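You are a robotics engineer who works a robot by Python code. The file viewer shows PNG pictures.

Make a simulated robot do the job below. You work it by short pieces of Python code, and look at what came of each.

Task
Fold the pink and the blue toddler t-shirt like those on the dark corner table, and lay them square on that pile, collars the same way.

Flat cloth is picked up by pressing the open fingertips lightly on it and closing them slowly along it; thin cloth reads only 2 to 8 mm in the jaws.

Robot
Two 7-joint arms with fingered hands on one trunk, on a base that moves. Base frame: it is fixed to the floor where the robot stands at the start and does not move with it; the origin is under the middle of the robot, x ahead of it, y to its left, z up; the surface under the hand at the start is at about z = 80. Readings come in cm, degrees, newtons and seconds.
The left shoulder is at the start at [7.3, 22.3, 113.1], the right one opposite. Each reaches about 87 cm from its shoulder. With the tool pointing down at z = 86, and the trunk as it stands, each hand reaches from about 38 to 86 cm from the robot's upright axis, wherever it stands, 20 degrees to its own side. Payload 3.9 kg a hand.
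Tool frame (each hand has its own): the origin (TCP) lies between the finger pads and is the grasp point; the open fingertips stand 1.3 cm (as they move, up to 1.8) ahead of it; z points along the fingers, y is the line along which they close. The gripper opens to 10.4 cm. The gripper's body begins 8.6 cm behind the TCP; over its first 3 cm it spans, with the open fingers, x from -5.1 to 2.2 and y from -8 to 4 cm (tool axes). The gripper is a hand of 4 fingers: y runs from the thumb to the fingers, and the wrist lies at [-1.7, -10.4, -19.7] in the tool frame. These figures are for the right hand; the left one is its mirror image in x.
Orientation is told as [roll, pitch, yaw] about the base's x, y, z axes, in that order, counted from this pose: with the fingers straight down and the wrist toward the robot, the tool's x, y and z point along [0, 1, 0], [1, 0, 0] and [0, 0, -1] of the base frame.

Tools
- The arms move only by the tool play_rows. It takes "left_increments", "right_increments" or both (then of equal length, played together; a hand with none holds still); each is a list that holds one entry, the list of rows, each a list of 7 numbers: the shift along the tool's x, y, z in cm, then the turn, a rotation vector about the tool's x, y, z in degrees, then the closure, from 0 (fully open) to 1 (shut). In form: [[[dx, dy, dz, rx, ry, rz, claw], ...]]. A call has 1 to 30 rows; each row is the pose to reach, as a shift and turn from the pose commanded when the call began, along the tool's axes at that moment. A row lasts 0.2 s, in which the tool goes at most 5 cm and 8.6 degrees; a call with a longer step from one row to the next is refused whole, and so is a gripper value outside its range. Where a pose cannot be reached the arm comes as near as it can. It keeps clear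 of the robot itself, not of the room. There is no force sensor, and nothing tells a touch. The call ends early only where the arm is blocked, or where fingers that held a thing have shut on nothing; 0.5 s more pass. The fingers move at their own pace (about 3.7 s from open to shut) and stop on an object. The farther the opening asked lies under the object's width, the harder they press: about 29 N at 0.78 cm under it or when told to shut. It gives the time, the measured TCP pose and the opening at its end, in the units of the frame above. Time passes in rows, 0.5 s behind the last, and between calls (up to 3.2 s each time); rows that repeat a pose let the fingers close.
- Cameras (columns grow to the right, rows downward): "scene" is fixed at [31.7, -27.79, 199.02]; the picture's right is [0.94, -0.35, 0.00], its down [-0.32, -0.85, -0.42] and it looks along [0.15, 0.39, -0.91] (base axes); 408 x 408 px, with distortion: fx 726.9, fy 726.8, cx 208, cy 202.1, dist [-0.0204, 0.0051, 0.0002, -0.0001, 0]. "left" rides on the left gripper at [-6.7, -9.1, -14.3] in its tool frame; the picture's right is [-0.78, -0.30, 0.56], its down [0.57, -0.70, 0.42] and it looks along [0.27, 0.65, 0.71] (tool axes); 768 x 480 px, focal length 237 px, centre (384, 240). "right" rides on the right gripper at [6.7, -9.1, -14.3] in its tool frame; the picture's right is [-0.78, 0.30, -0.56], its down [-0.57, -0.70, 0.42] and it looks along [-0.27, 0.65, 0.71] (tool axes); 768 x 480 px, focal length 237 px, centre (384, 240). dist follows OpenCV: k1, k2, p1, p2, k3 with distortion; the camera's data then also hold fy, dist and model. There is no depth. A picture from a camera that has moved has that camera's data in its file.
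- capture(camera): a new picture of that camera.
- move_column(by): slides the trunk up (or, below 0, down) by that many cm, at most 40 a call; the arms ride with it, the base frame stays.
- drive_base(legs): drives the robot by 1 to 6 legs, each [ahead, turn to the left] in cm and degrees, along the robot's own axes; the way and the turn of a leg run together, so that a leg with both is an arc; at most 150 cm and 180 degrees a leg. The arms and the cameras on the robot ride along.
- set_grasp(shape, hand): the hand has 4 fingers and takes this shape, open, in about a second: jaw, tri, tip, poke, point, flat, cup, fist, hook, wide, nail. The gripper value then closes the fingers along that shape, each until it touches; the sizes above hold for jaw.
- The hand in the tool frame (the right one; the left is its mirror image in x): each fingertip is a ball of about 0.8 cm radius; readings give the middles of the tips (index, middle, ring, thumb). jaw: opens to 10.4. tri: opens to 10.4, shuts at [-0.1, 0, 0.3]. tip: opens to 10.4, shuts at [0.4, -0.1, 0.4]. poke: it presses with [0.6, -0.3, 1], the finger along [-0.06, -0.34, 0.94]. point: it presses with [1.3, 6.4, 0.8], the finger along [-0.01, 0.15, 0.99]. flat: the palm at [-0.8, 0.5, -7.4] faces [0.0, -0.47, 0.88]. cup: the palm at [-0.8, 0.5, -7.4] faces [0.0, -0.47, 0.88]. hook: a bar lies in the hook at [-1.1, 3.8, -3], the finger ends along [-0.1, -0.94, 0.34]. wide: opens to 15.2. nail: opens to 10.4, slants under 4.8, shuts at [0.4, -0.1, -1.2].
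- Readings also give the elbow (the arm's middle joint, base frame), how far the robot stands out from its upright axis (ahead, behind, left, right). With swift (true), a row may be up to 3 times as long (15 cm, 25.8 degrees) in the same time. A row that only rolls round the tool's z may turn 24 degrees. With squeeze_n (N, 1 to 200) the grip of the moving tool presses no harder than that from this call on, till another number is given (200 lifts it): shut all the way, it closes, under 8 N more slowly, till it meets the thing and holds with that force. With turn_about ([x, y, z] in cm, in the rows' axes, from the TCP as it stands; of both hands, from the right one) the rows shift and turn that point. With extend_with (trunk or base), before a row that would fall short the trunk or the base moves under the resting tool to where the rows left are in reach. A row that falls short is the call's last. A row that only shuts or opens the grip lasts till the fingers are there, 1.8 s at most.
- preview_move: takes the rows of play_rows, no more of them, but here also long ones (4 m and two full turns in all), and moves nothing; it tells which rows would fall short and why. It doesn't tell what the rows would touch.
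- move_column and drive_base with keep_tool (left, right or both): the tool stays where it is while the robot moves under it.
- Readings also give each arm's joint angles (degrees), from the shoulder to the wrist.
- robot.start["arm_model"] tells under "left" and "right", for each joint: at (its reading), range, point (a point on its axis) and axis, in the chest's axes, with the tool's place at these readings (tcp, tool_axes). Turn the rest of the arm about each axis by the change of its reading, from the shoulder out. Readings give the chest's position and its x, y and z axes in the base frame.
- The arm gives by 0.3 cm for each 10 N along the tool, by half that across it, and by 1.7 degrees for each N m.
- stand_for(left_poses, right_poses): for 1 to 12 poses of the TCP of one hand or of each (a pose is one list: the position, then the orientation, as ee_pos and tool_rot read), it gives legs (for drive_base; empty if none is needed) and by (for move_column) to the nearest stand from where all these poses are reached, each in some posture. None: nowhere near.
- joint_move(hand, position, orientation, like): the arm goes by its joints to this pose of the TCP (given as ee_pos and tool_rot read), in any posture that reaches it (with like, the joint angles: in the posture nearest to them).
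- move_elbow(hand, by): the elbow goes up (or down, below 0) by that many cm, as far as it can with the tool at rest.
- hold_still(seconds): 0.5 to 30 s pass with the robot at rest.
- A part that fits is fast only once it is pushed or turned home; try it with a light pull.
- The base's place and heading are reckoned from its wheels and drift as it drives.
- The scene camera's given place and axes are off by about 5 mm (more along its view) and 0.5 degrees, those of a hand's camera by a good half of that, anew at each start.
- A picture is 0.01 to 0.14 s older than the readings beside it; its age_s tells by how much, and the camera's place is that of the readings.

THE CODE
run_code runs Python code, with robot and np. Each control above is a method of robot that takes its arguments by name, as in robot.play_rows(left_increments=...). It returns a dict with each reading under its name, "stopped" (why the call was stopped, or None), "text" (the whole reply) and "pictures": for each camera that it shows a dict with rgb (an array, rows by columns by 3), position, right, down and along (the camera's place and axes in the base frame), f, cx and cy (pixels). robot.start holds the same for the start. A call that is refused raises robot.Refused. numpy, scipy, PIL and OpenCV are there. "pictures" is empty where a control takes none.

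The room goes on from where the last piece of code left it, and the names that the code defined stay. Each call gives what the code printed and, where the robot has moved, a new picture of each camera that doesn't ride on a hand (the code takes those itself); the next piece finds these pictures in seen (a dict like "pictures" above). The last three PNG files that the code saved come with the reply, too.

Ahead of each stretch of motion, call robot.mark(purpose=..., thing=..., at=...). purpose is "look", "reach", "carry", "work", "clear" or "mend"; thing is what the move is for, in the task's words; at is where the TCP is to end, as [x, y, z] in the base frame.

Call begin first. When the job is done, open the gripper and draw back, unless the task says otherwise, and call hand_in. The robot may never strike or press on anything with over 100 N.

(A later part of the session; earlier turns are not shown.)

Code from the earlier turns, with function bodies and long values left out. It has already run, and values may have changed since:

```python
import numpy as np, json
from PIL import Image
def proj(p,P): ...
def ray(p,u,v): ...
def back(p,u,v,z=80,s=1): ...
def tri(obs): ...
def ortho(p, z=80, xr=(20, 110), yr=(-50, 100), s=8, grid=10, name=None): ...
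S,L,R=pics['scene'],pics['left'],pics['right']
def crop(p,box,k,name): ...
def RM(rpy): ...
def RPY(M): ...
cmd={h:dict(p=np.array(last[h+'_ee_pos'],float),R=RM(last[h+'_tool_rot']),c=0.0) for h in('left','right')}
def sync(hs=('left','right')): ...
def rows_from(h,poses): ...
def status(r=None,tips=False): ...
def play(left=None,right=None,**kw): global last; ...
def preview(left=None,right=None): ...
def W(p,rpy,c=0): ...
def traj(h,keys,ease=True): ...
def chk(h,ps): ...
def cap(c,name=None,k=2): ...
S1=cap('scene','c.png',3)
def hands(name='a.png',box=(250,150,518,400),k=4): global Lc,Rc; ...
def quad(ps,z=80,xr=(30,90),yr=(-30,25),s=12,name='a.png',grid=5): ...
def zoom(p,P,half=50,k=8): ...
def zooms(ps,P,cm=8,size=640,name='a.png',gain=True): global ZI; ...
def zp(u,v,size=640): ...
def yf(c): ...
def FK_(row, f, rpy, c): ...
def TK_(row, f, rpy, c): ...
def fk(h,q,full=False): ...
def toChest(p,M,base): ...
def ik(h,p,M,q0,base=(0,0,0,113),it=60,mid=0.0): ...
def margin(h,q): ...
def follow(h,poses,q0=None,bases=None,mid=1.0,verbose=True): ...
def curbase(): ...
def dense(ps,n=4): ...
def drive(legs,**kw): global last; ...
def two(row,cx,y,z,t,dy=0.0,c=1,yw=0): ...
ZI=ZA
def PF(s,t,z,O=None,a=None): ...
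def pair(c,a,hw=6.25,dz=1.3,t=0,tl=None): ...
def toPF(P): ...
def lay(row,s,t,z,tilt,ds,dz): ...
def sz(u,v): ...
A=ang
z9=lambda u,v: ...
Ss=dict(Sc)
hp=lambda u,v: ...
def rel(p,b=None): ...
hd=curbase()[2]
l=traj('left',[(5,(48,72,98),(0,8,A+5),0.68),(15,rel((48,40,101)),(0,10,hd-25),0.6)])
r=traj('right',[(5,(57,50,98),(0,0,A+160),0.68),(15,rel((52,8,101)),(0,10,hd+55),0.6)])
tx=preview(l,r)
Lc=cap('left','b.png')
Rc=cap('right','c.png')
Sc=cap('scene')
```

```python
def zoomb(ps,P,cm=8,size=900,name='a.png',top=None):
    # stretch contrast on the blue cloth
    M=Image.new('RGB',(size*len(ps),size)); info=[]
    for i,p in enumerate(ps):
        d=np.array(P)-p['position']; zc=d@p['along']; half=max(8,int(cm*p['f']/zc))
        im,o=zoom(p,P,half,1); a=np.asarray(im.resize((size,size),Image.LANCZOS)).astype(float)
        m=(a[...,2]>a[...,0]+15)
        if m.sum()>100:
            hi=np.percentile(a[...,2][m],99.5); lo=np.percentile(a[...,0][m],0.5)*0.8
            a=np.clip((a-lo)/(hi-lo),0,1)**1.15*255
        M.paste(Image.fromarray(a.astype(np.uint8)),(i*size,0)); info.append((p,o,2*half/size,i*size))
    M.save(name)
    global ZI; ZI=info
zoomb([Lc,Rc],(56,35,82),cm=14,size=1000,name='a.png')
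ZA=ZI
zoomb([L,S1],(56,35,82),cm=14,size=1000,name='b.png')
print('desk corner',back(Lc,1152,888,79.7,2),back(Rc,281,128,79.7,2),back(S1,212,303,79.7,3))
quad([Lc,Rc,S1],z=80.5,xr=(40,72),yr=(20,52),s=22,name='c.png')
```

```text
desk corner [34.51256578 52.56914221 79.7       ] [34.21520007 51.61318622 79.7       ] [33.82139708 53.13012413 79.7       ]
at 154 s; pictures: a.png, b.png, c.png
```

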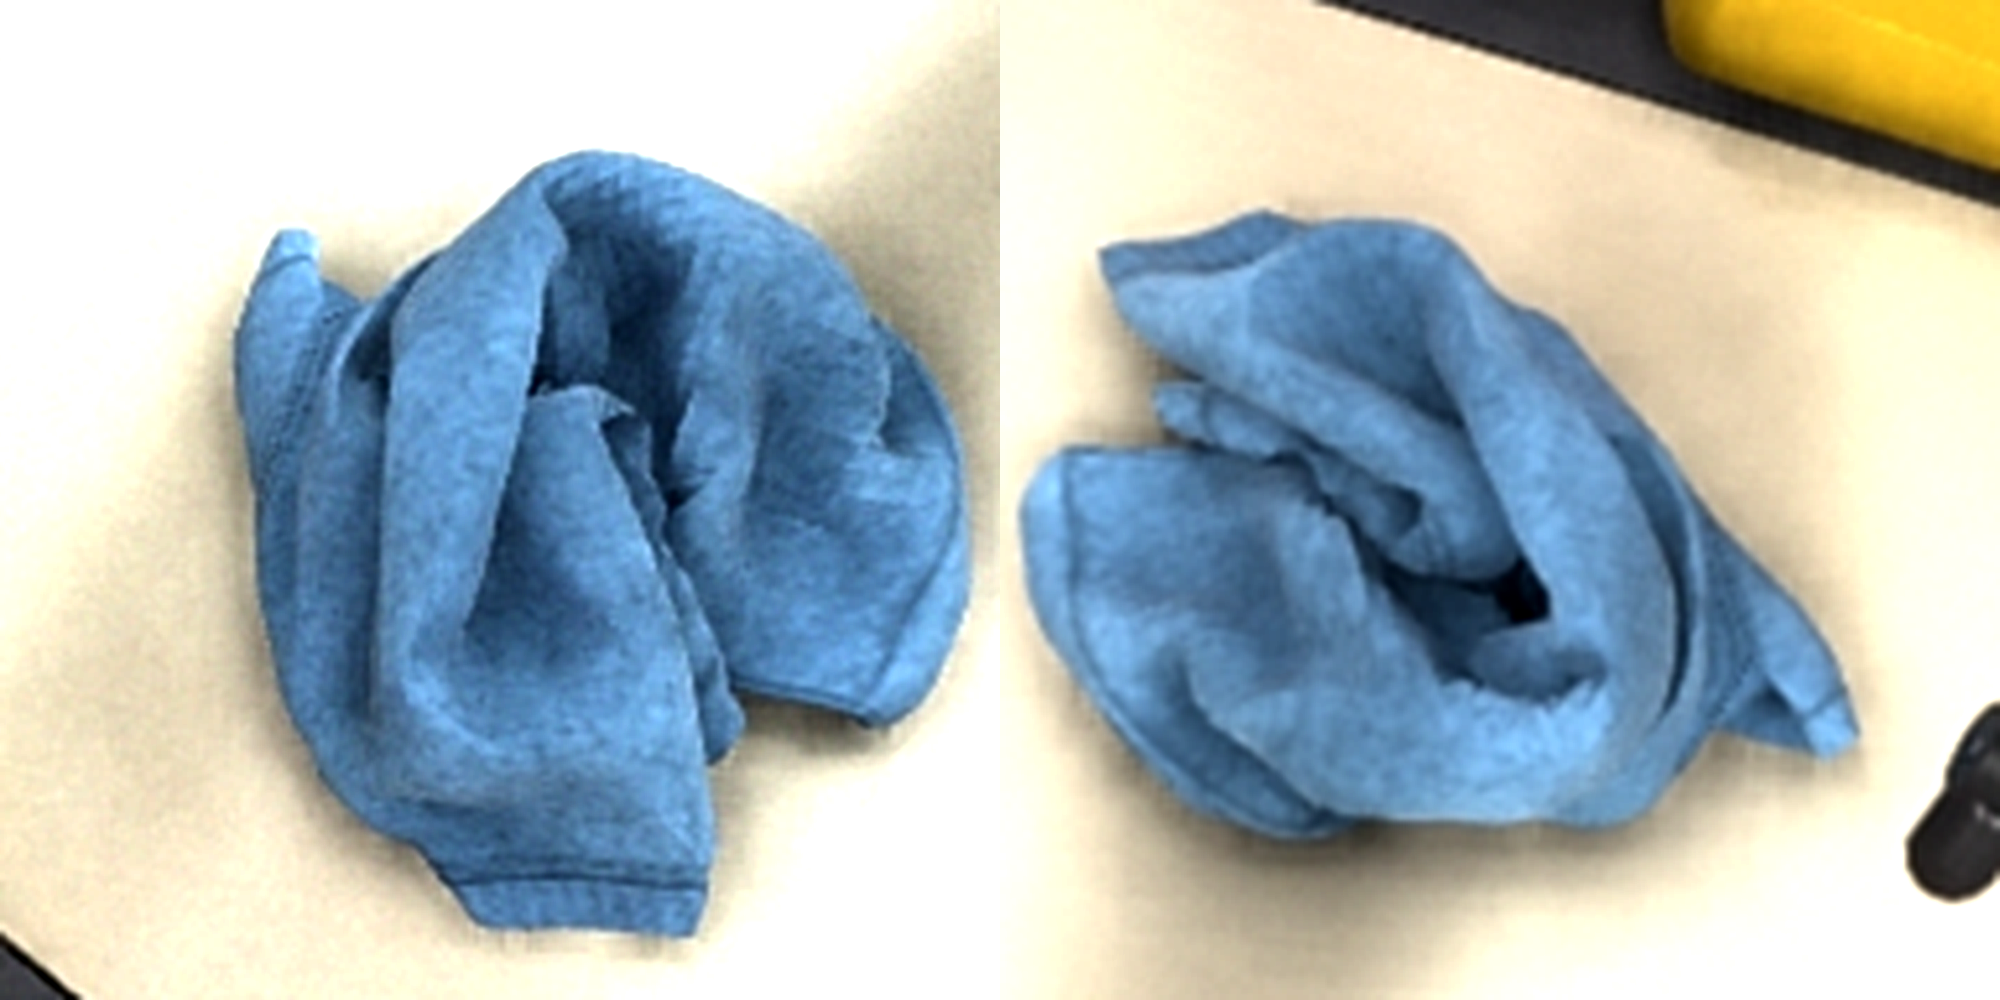

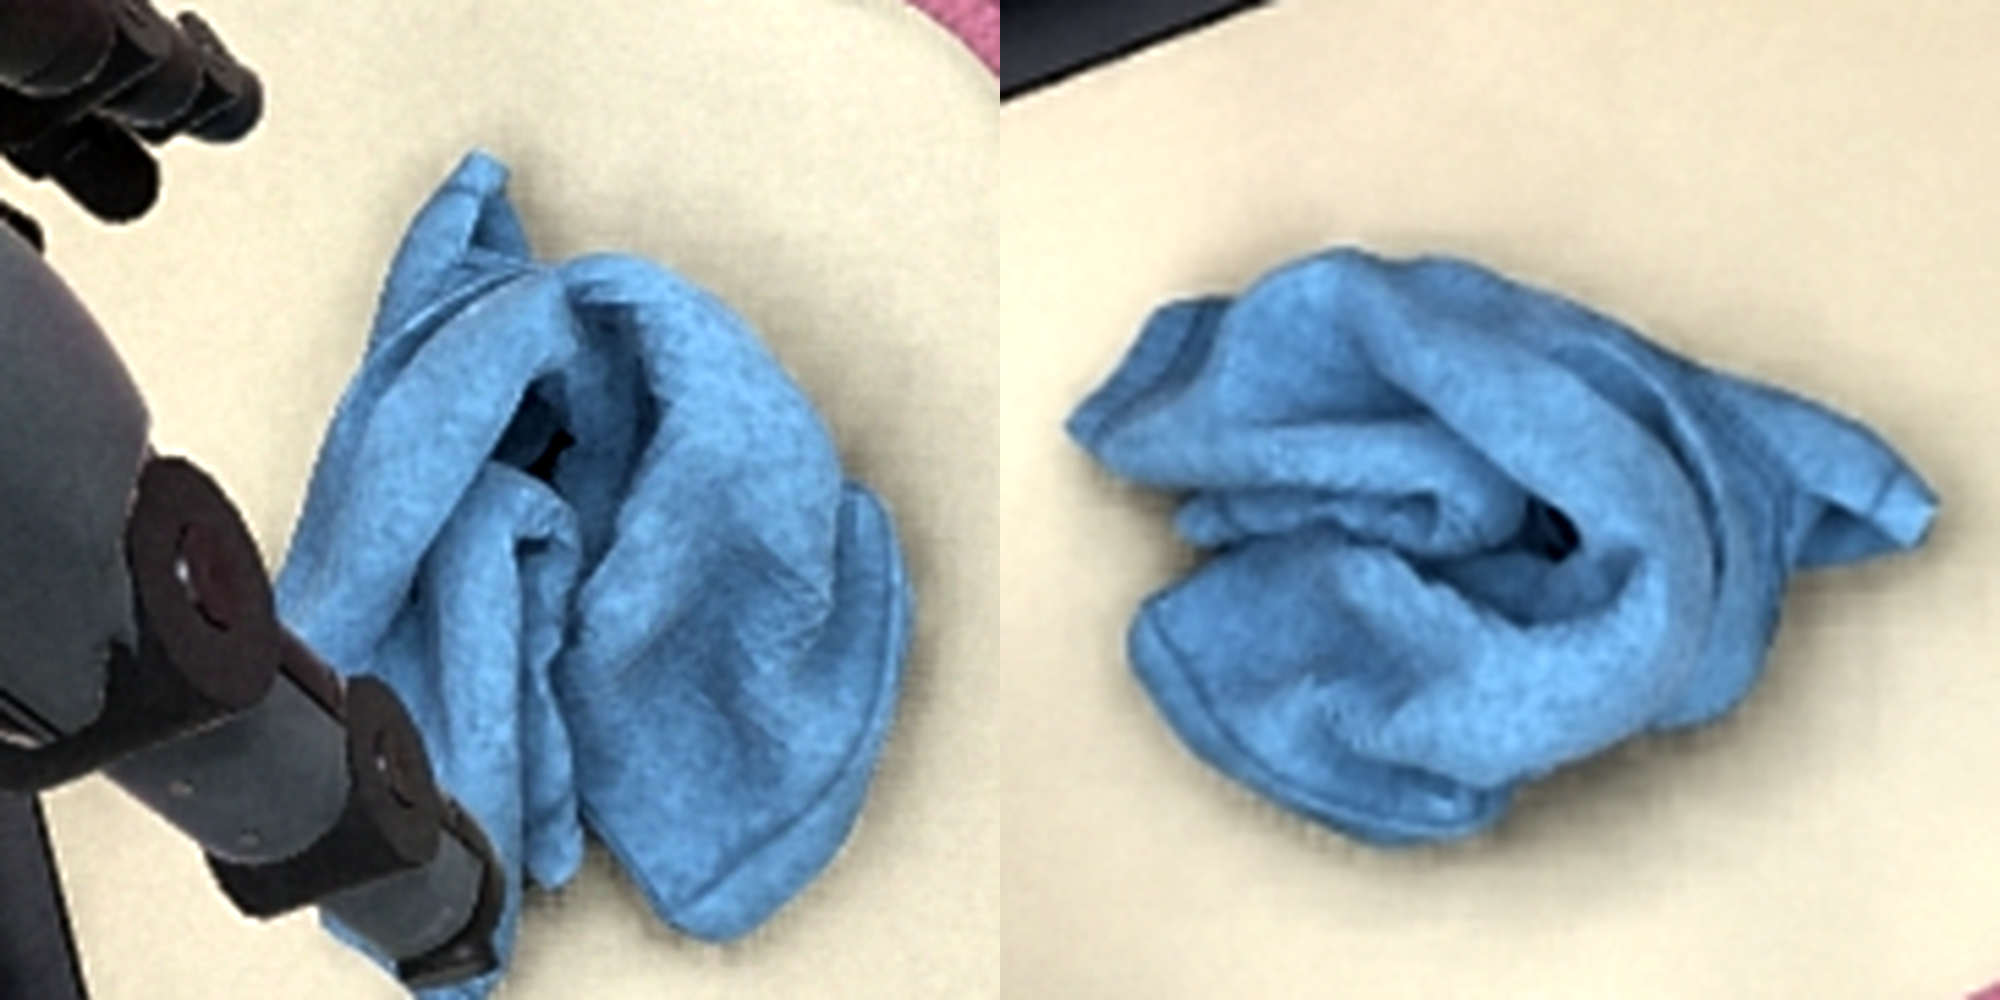

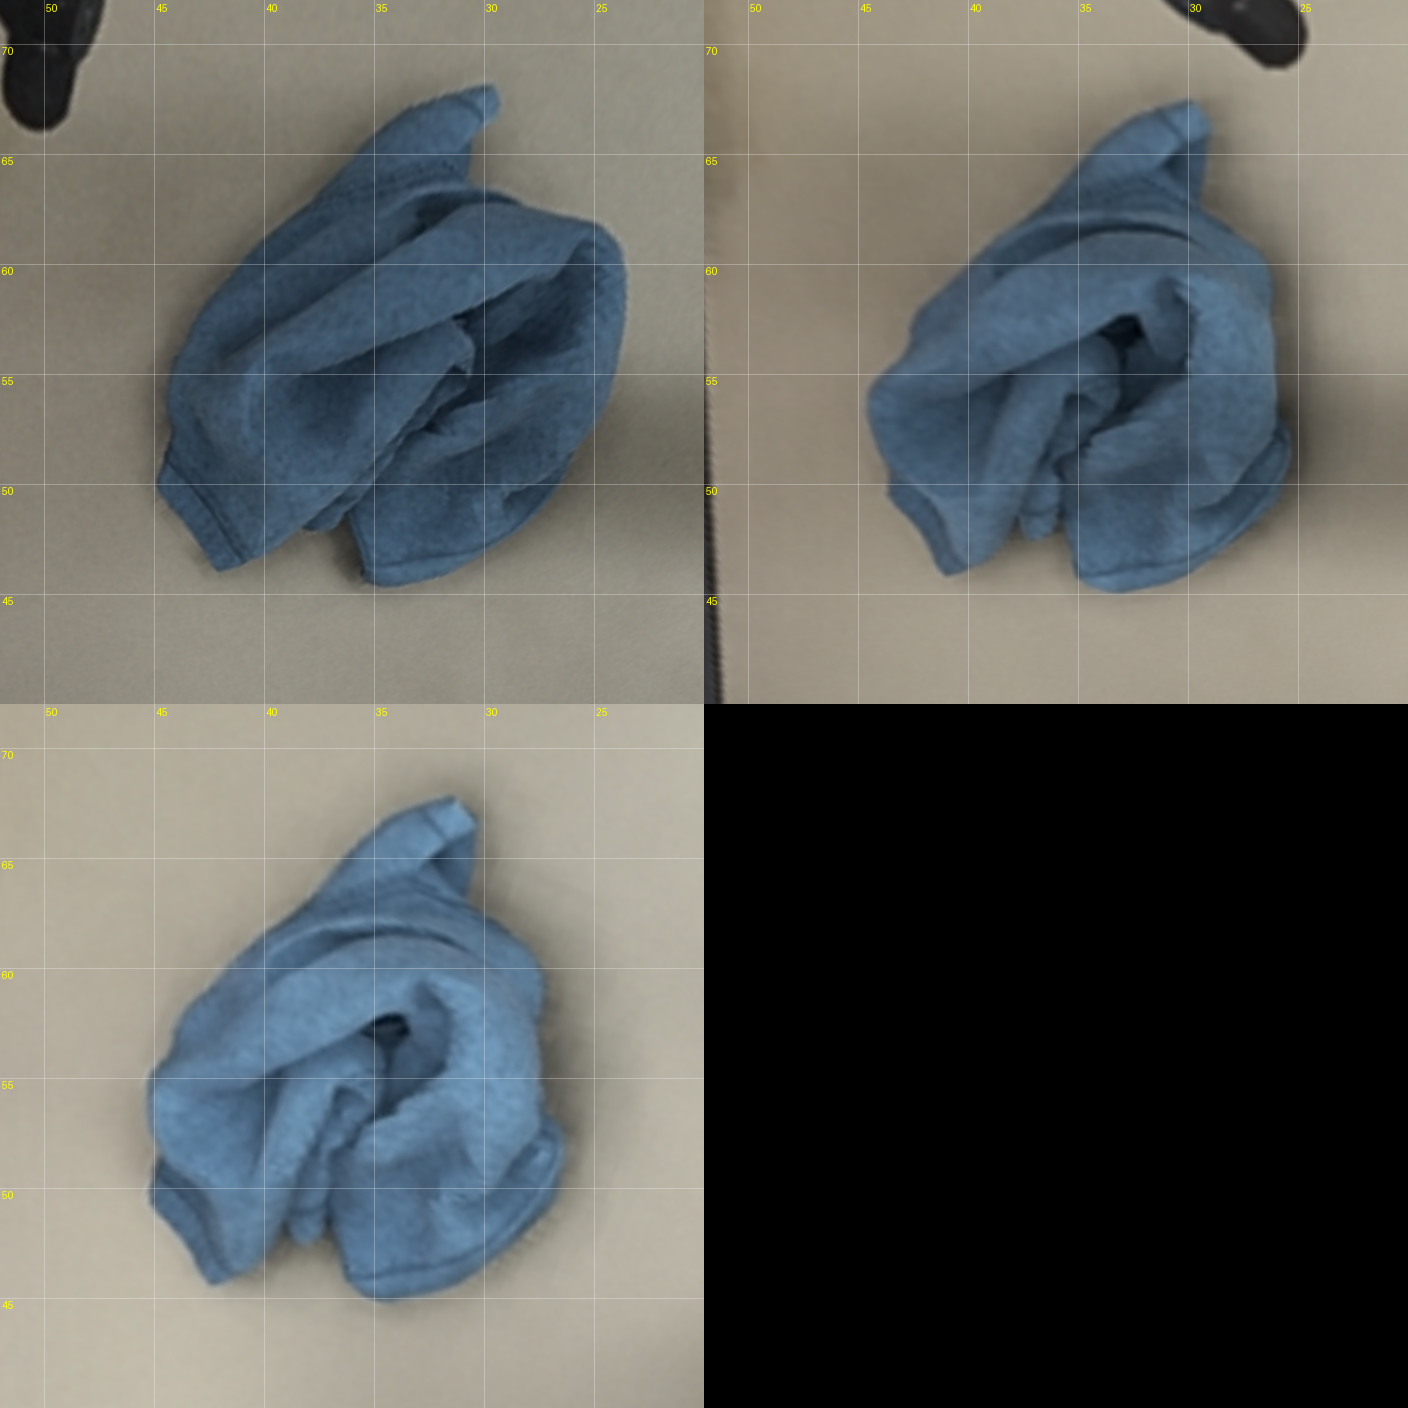

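```python
ZI=ZA; zk=lambda u,v: zp(u,v,1000)
for nm,o in {'collar tip':[zk(478,925),zk(1268,210)],'collar mid':[zk(693,935),zk(1100,248)],'sleeve tip':[zk(278,232),zk(1858,735)],'cuff seam':[zk(290,262),zk(1825,700)],'seam':[zk(255,490),zk(1705,520)],'ridge':[zk(540,190),zk(1600,690)],'ridge2':[zk(410,690),zk(1440,260)],'hem corner':[zk(880,722),zk(1058,450)],'small':[zk(715,760),zk(1157,398)],'ridge3':[zk(340,345),zk(1695,560)]}.items():
    X,e=tri(o); print(nm,np.round(X,1),e)
for yw in (45,30,-135):
    print(yw); follow('left',dense([(cmd['left']['p'],cmd['left']['R'],0),W((62,37,90),(0,0,(yw-20)/2)),W((63,35.5,81),(0,0,yw))],3)[-1:],verbose=True)
    print(preview(left=[W((62,37,90),(0,0,(yw-20)/2)),W((63,35.5,81),(0,0,yw))]).split('\n')[0])
```

```text
collar tip [49.9 44.9 79.2] [np.float64(0.31), np.float64(0.31)]
collar mid [45.9 41.9 79.4] [np.float64(0.19), np.float64(0.19)]
sleeve tip [67.6 29.8 80.8] [np.float64(0.29), np.float64(0.29)]
cuff seam [66.3 30.8 81.2] [np.float64(0.27), np.float64(0.27)]
seam [63.3 37.4 79.2] [np.float64(0.37), np.float64(0.37)]
ridge [58.3 28.3 85.7] [np.float64(0.45), np.float64(0.45)]
ridge2 [54.  41.  83.9] [np.float64(0.17), np.float64(0.17)]
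hem corner [45.7 35.2 80.1] [np.float64(0.09), np.float64(0.09)]
small [47.8 37.8 79.3] [np.float64(0.33), np.float64(0.33)]
ridge3 [61.4 33.5 83.7] [np.float64(0.43), np.float64(0.43)]
45
left [63.  35.5 81. ] [ 0.  0. 45.] J [ 40.  62. -60. 114.  29. -88. 102.] err 0.0 0.0 elb z 104
every row is in reach
30
left [63.  35.5 81. ] [ 0.  0. 30.] J [ 30.  61. -49. 116.  25. -80.  85.] err 0.0 0.0 elb z 101
every row is in reach
-135
left [63.  35.5 81. ] [   0.    0. -135.] J [  62.   49.  -59.   63.  112. -100. -113.] err 0.0 0.0 elb z 108
every row is in reach
at 154 s; pictures: scene
```

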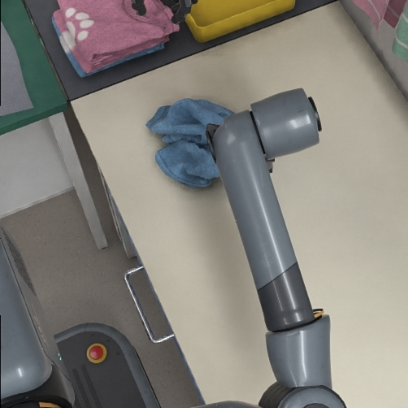

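```python
robot.mark(purpose='reach',thing='blue t-shirt, shoulder',at=[62.1,36.9,81])
l=traj('left',[(10,(62.6,37.4,87.5),(0,0,-48),0.7)])
r=traj('right',[(10,(55,-2,103),(0,0,45),0.45)])
tx=preview(l,r); print(tx)
if 'every row' in tx:
    play(l,r); status()
    Lc=cap('left','b.png'); Rc=cap('right'); Sc=cap('scene')
    quad([Lc,Rc],z=80,xr=(48,74),yr=(24,50),s=30,name='c.png',grid=2)
```

```text
every row is in reach
left fingertips at the last pose, as now bent (base frame): [[63.8, 34.7, 87.1], [65.3, 36.1, 87.1], [66.9, 37.4, 87.4], [60.6, 39.6, 87.2]]
right fingertips at the last pose, as now bent (base frame): [[56.3, 0.6, 102.6], [57.7, -0.8, 102.6], [59.3, -2.2, 103.0], [52.9, -4.0, 102.7]]
left pos [62.65, 37.44, 87.49] cmd [62.6 37.4 87.5] rot [0.2, -0.1, -48.2] gap 3.12 c 0.7 J [25.9, 68.1, -22.9, 107.8, 86.2, -63.4, -21.5]
right pos [54.91, -1.94, 102.99] cmd [ 55.  -2. 103.] rot [0.1, 0.2, 45.0] gap 5.57 c 0.45 J [41.6, 68.8, -22.4, 139.7, 76.6, -79.4, 31.1]
t 156.0 stopped None chest [7.48, 6.08, 113.02] base [7.53, 5.99, 4.1]
at 156 s; pictures: scene, b.png, c.png
```

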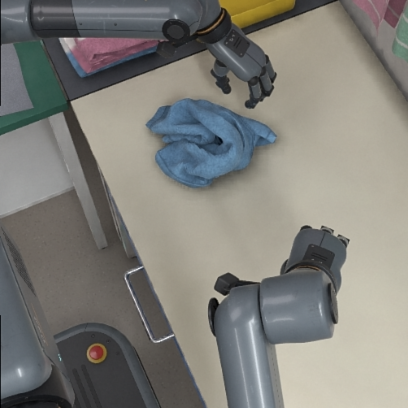

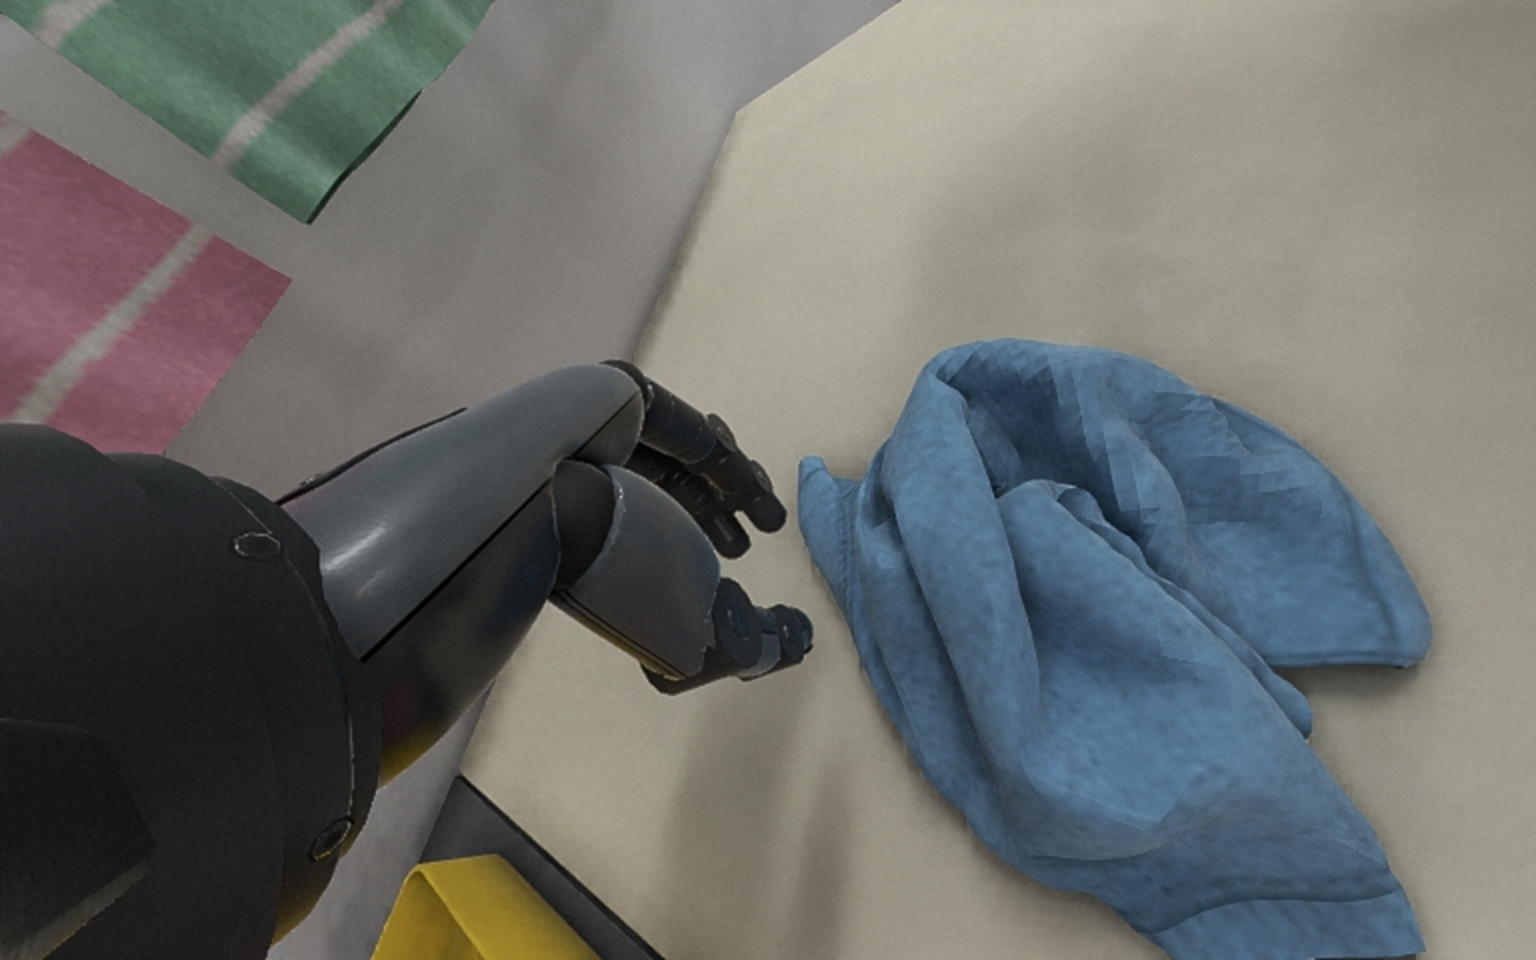

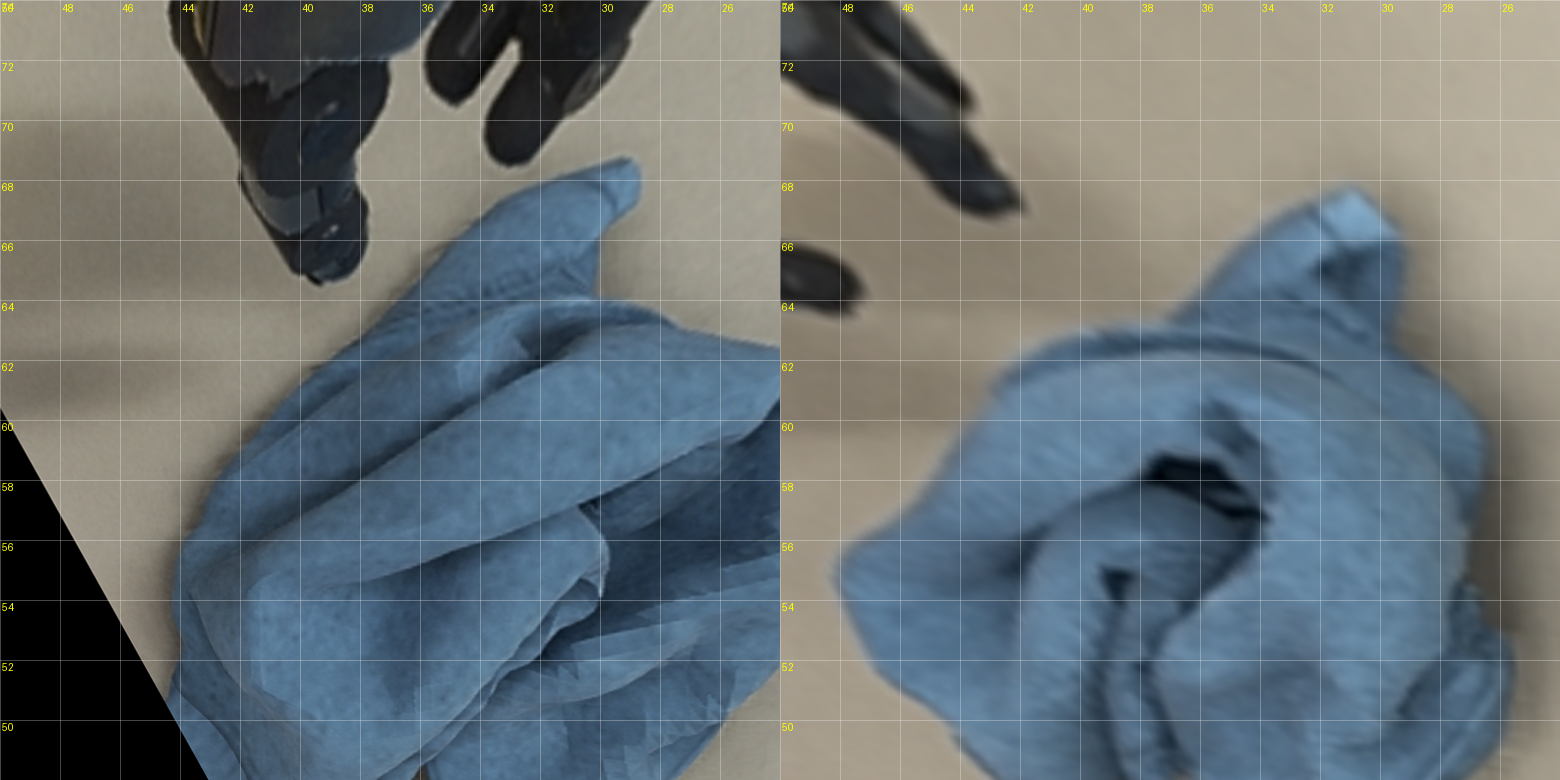

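```python
robot.mark(purpose='reach',thing='blue t-shirt, shoulder',at=[55.8,42.7,80.9])
l=traj('left',[(6,(56.1,43.4,84.5),(-6,0,-22),0.7),(9,(55.8,42.8,81.8),(-6,0,-22),0.7),(12,(55.8,42.7,80.8),(-6,0,-22),0.7)])
play(l); status()
robot.mark(purpose='work',thing='blue t-shirt, lift and shake out',at=[60,25,130])
l=traj('left',[(8,(55.8,42.7,80.7),(-6,0,-22),1),(11,(55.8,42.7,80.7),(-6,0,-22),1),(18,(56,42,89),(0,0,-22),1)])
play(l); status()
Lc=cap('left','b.png'); Rc=cap('right','c.png')
```

```text
left pos [55.85, 42.7, 81.03] cmd [55.8 42.7 80.8] rot [-6.2, -0.3, -22.1] gap 3.15 c 0.7 J [-1.5, 76.5, -13.5, 118.0, 74.5, -45.9, 4.3]
right pos [54.9, -1.96, 102.98] cmd [ 55.  -2. 103.] rot [0.1, 0.2, 45.0] gap 5.57 c 0.45 J [41.6, 68.8, -22.4, 139.7, 76.5, -79.4, 31.0]
t 158.8 stopped None chest [7.45, 6.05, 113.03] base [7.53, 5.99, 4.1]
left pos [55.96, 42.04, 89.0] cmd [56. 42. 89.] rot [-0.1, -0.2, -22.1] gap 0.0 c 1.0 J [-2.8, 84.9, -5.0, 126.2, 73.9, -50.3, 12.4]
right pos [54.98, -2.01, 102.98] cmd [ 55.  -2. 103.] rot [0.1, 0.3, 45.0] gap 5.57 c 0.45 J [41.5, 68.8, -22.4, 139.6, 76.5, -79.3, 30.9]
t 163.0 stopped None chest [7.5, 6.07, 113.16] base [7.53, 5.99, 4.1]
at 164 s; pictures: scene, b.png, c.png
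```

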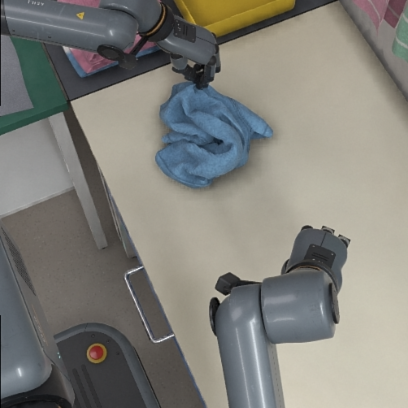

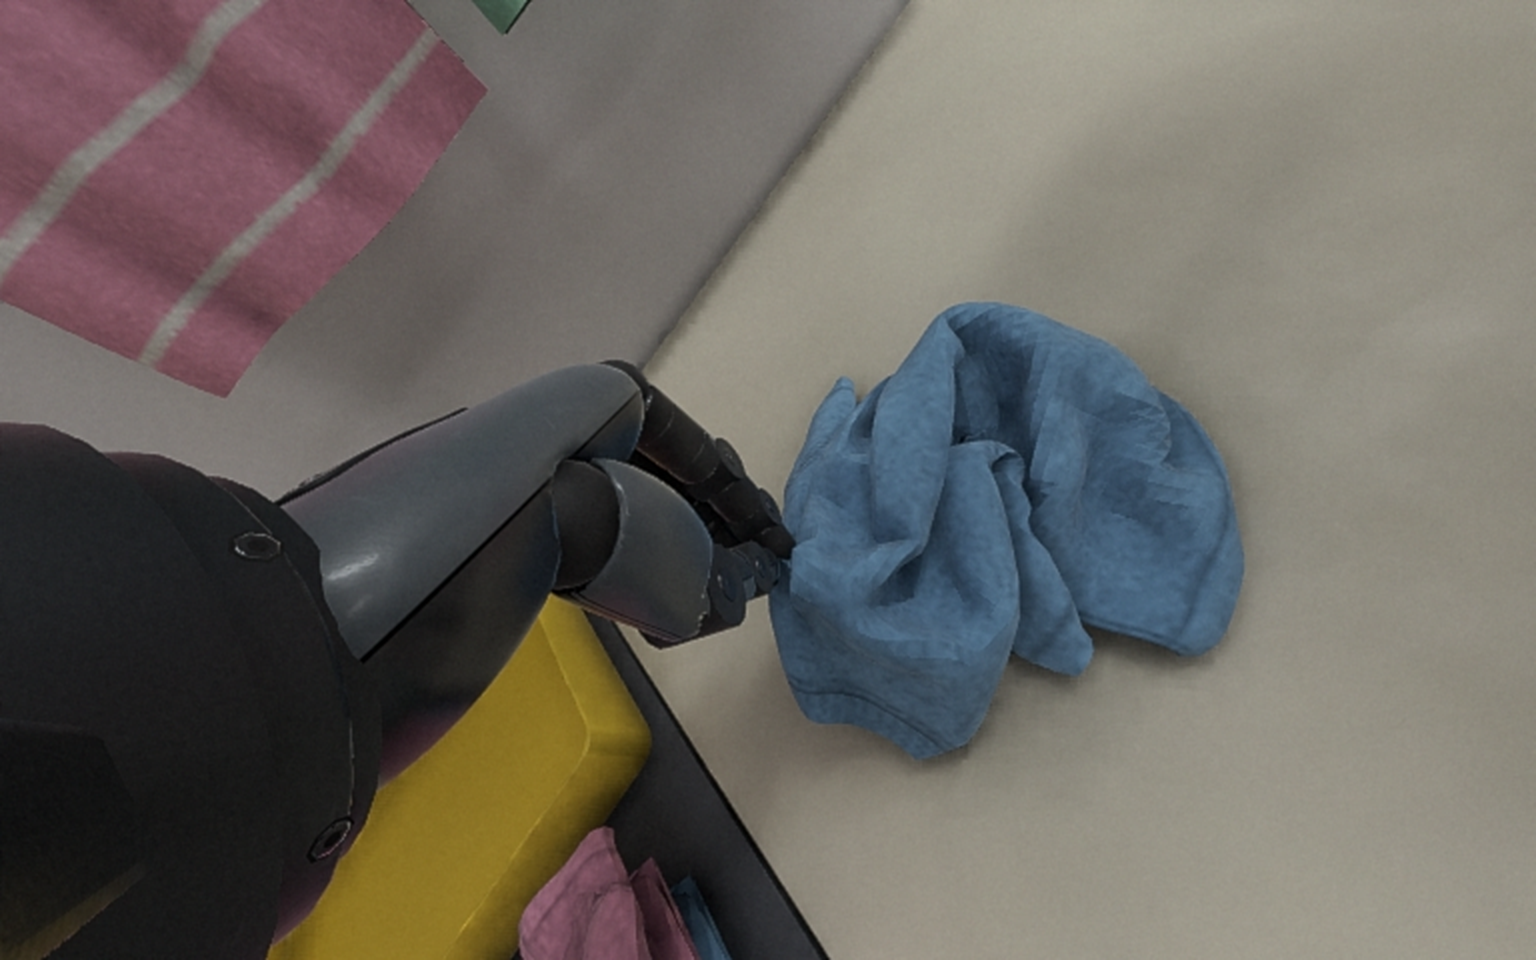

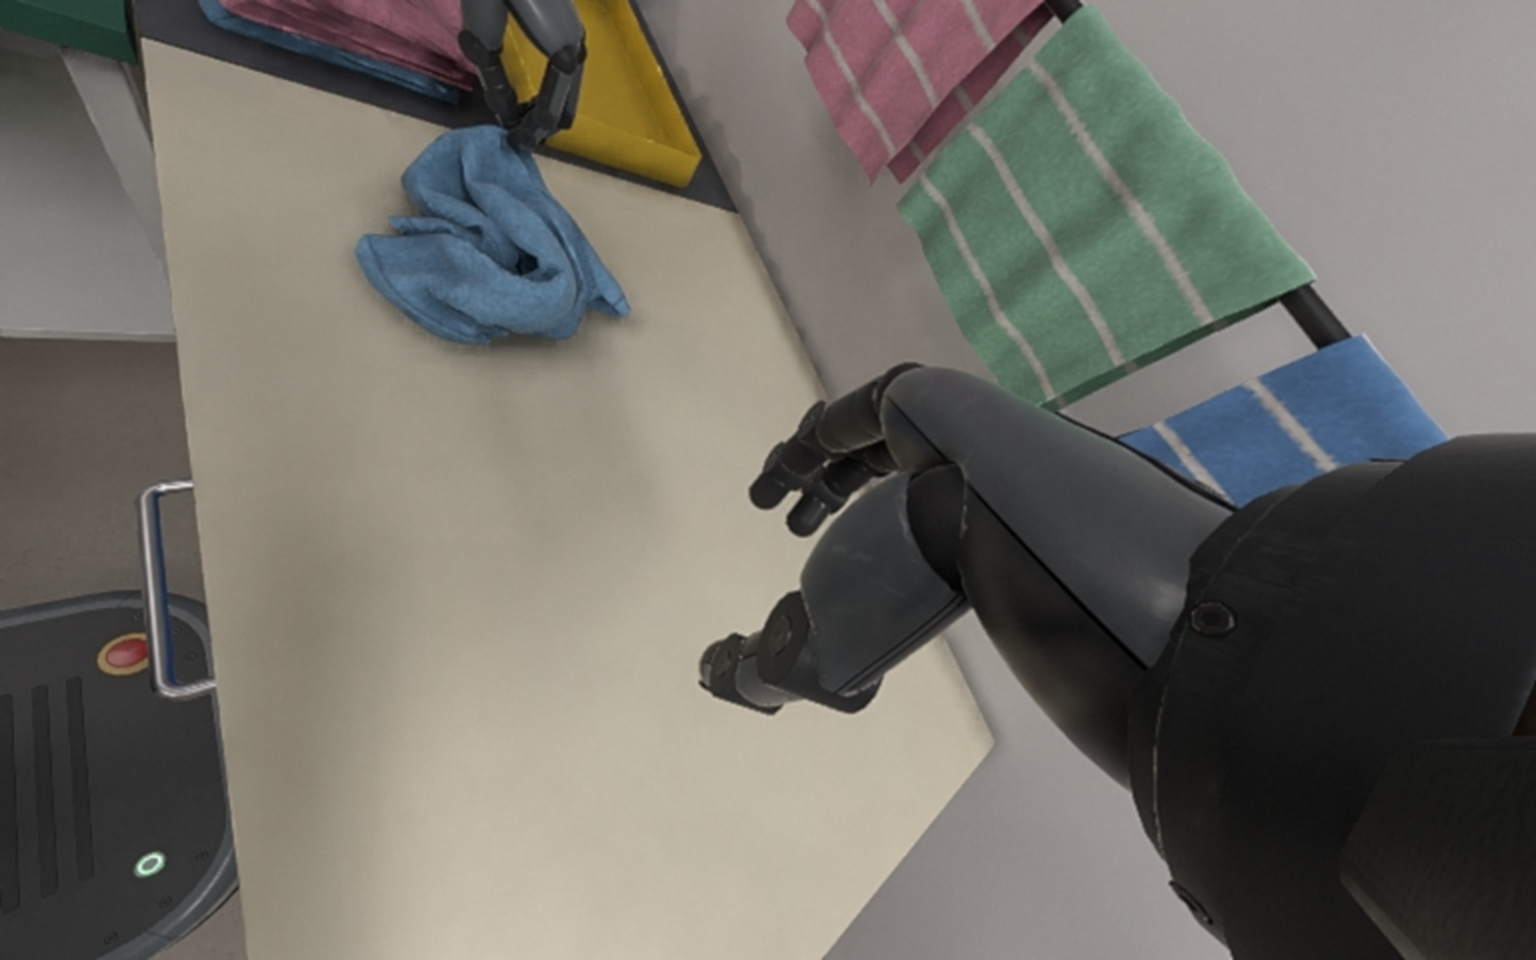

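```python
l=traj('left',[(10,(57,37,104),(0,-8,-24),1),(20,(60,30,119),(0,-20,-28),1),(30,(62,25,131),(0,-30,-30),1)])
tx=preview(l); print(chk('left',l),tx)
if 'every row' in tx:
    play(l); status(tips=True)
    Lc=cap('left','b.png'); Rc=cap('right','c.png'); Sc=cap('scene','a.png',3)
```

```text
(np.float64(2.11), np.float64(1.37)) every row is in reach
left fingertips at the last pose, as now bent (base frame): [[62.2, 24.0, 131.1], [63.1, 25.6, 131.1], [63.6, 27.5, 131.0], [62.2, 25.1, 131.3]]
left pos [61.96, 25.04, 131.0] cmd [ 62.  25. 131.] rot [0.3, -30.2, -30.2] gap 0.0 c 1.0 J [68.2, 77.7, -17.6, 117.2, 87.0, -66.5, 27.7]
   tips [[-0.68, 0.67, 0.23], [1.13, 0.59, 0.25], [3.04, 0.19, 0.03], [0.22, 0.23, -0.16]] elbow [27.99, 54.1, 118.7]
right pos [54.99, -2.01, 102.97] cmd [ 55.  -2. 103.] rot [0.1, 0.3, 45.0] gap 5.57 c 0.45 J [41.6, 68.8, -22.4, 139.6, 76.7, -79.4, 30.9]
   tips [[1.01, 3.57, 0.42], [-1.12, 3.66, 0.45], [-3.17, 3.61, -0.08], [-0.06, -3.73, 0.26]] elbow [33.71, -38.91, 108.3]
t 173.8 stopped None chest [7.49, 6.05, 113.04] base [7.53, 5.99, 4.1]
at 174 s; pictures: scene, b.png, c.png, a.png
```

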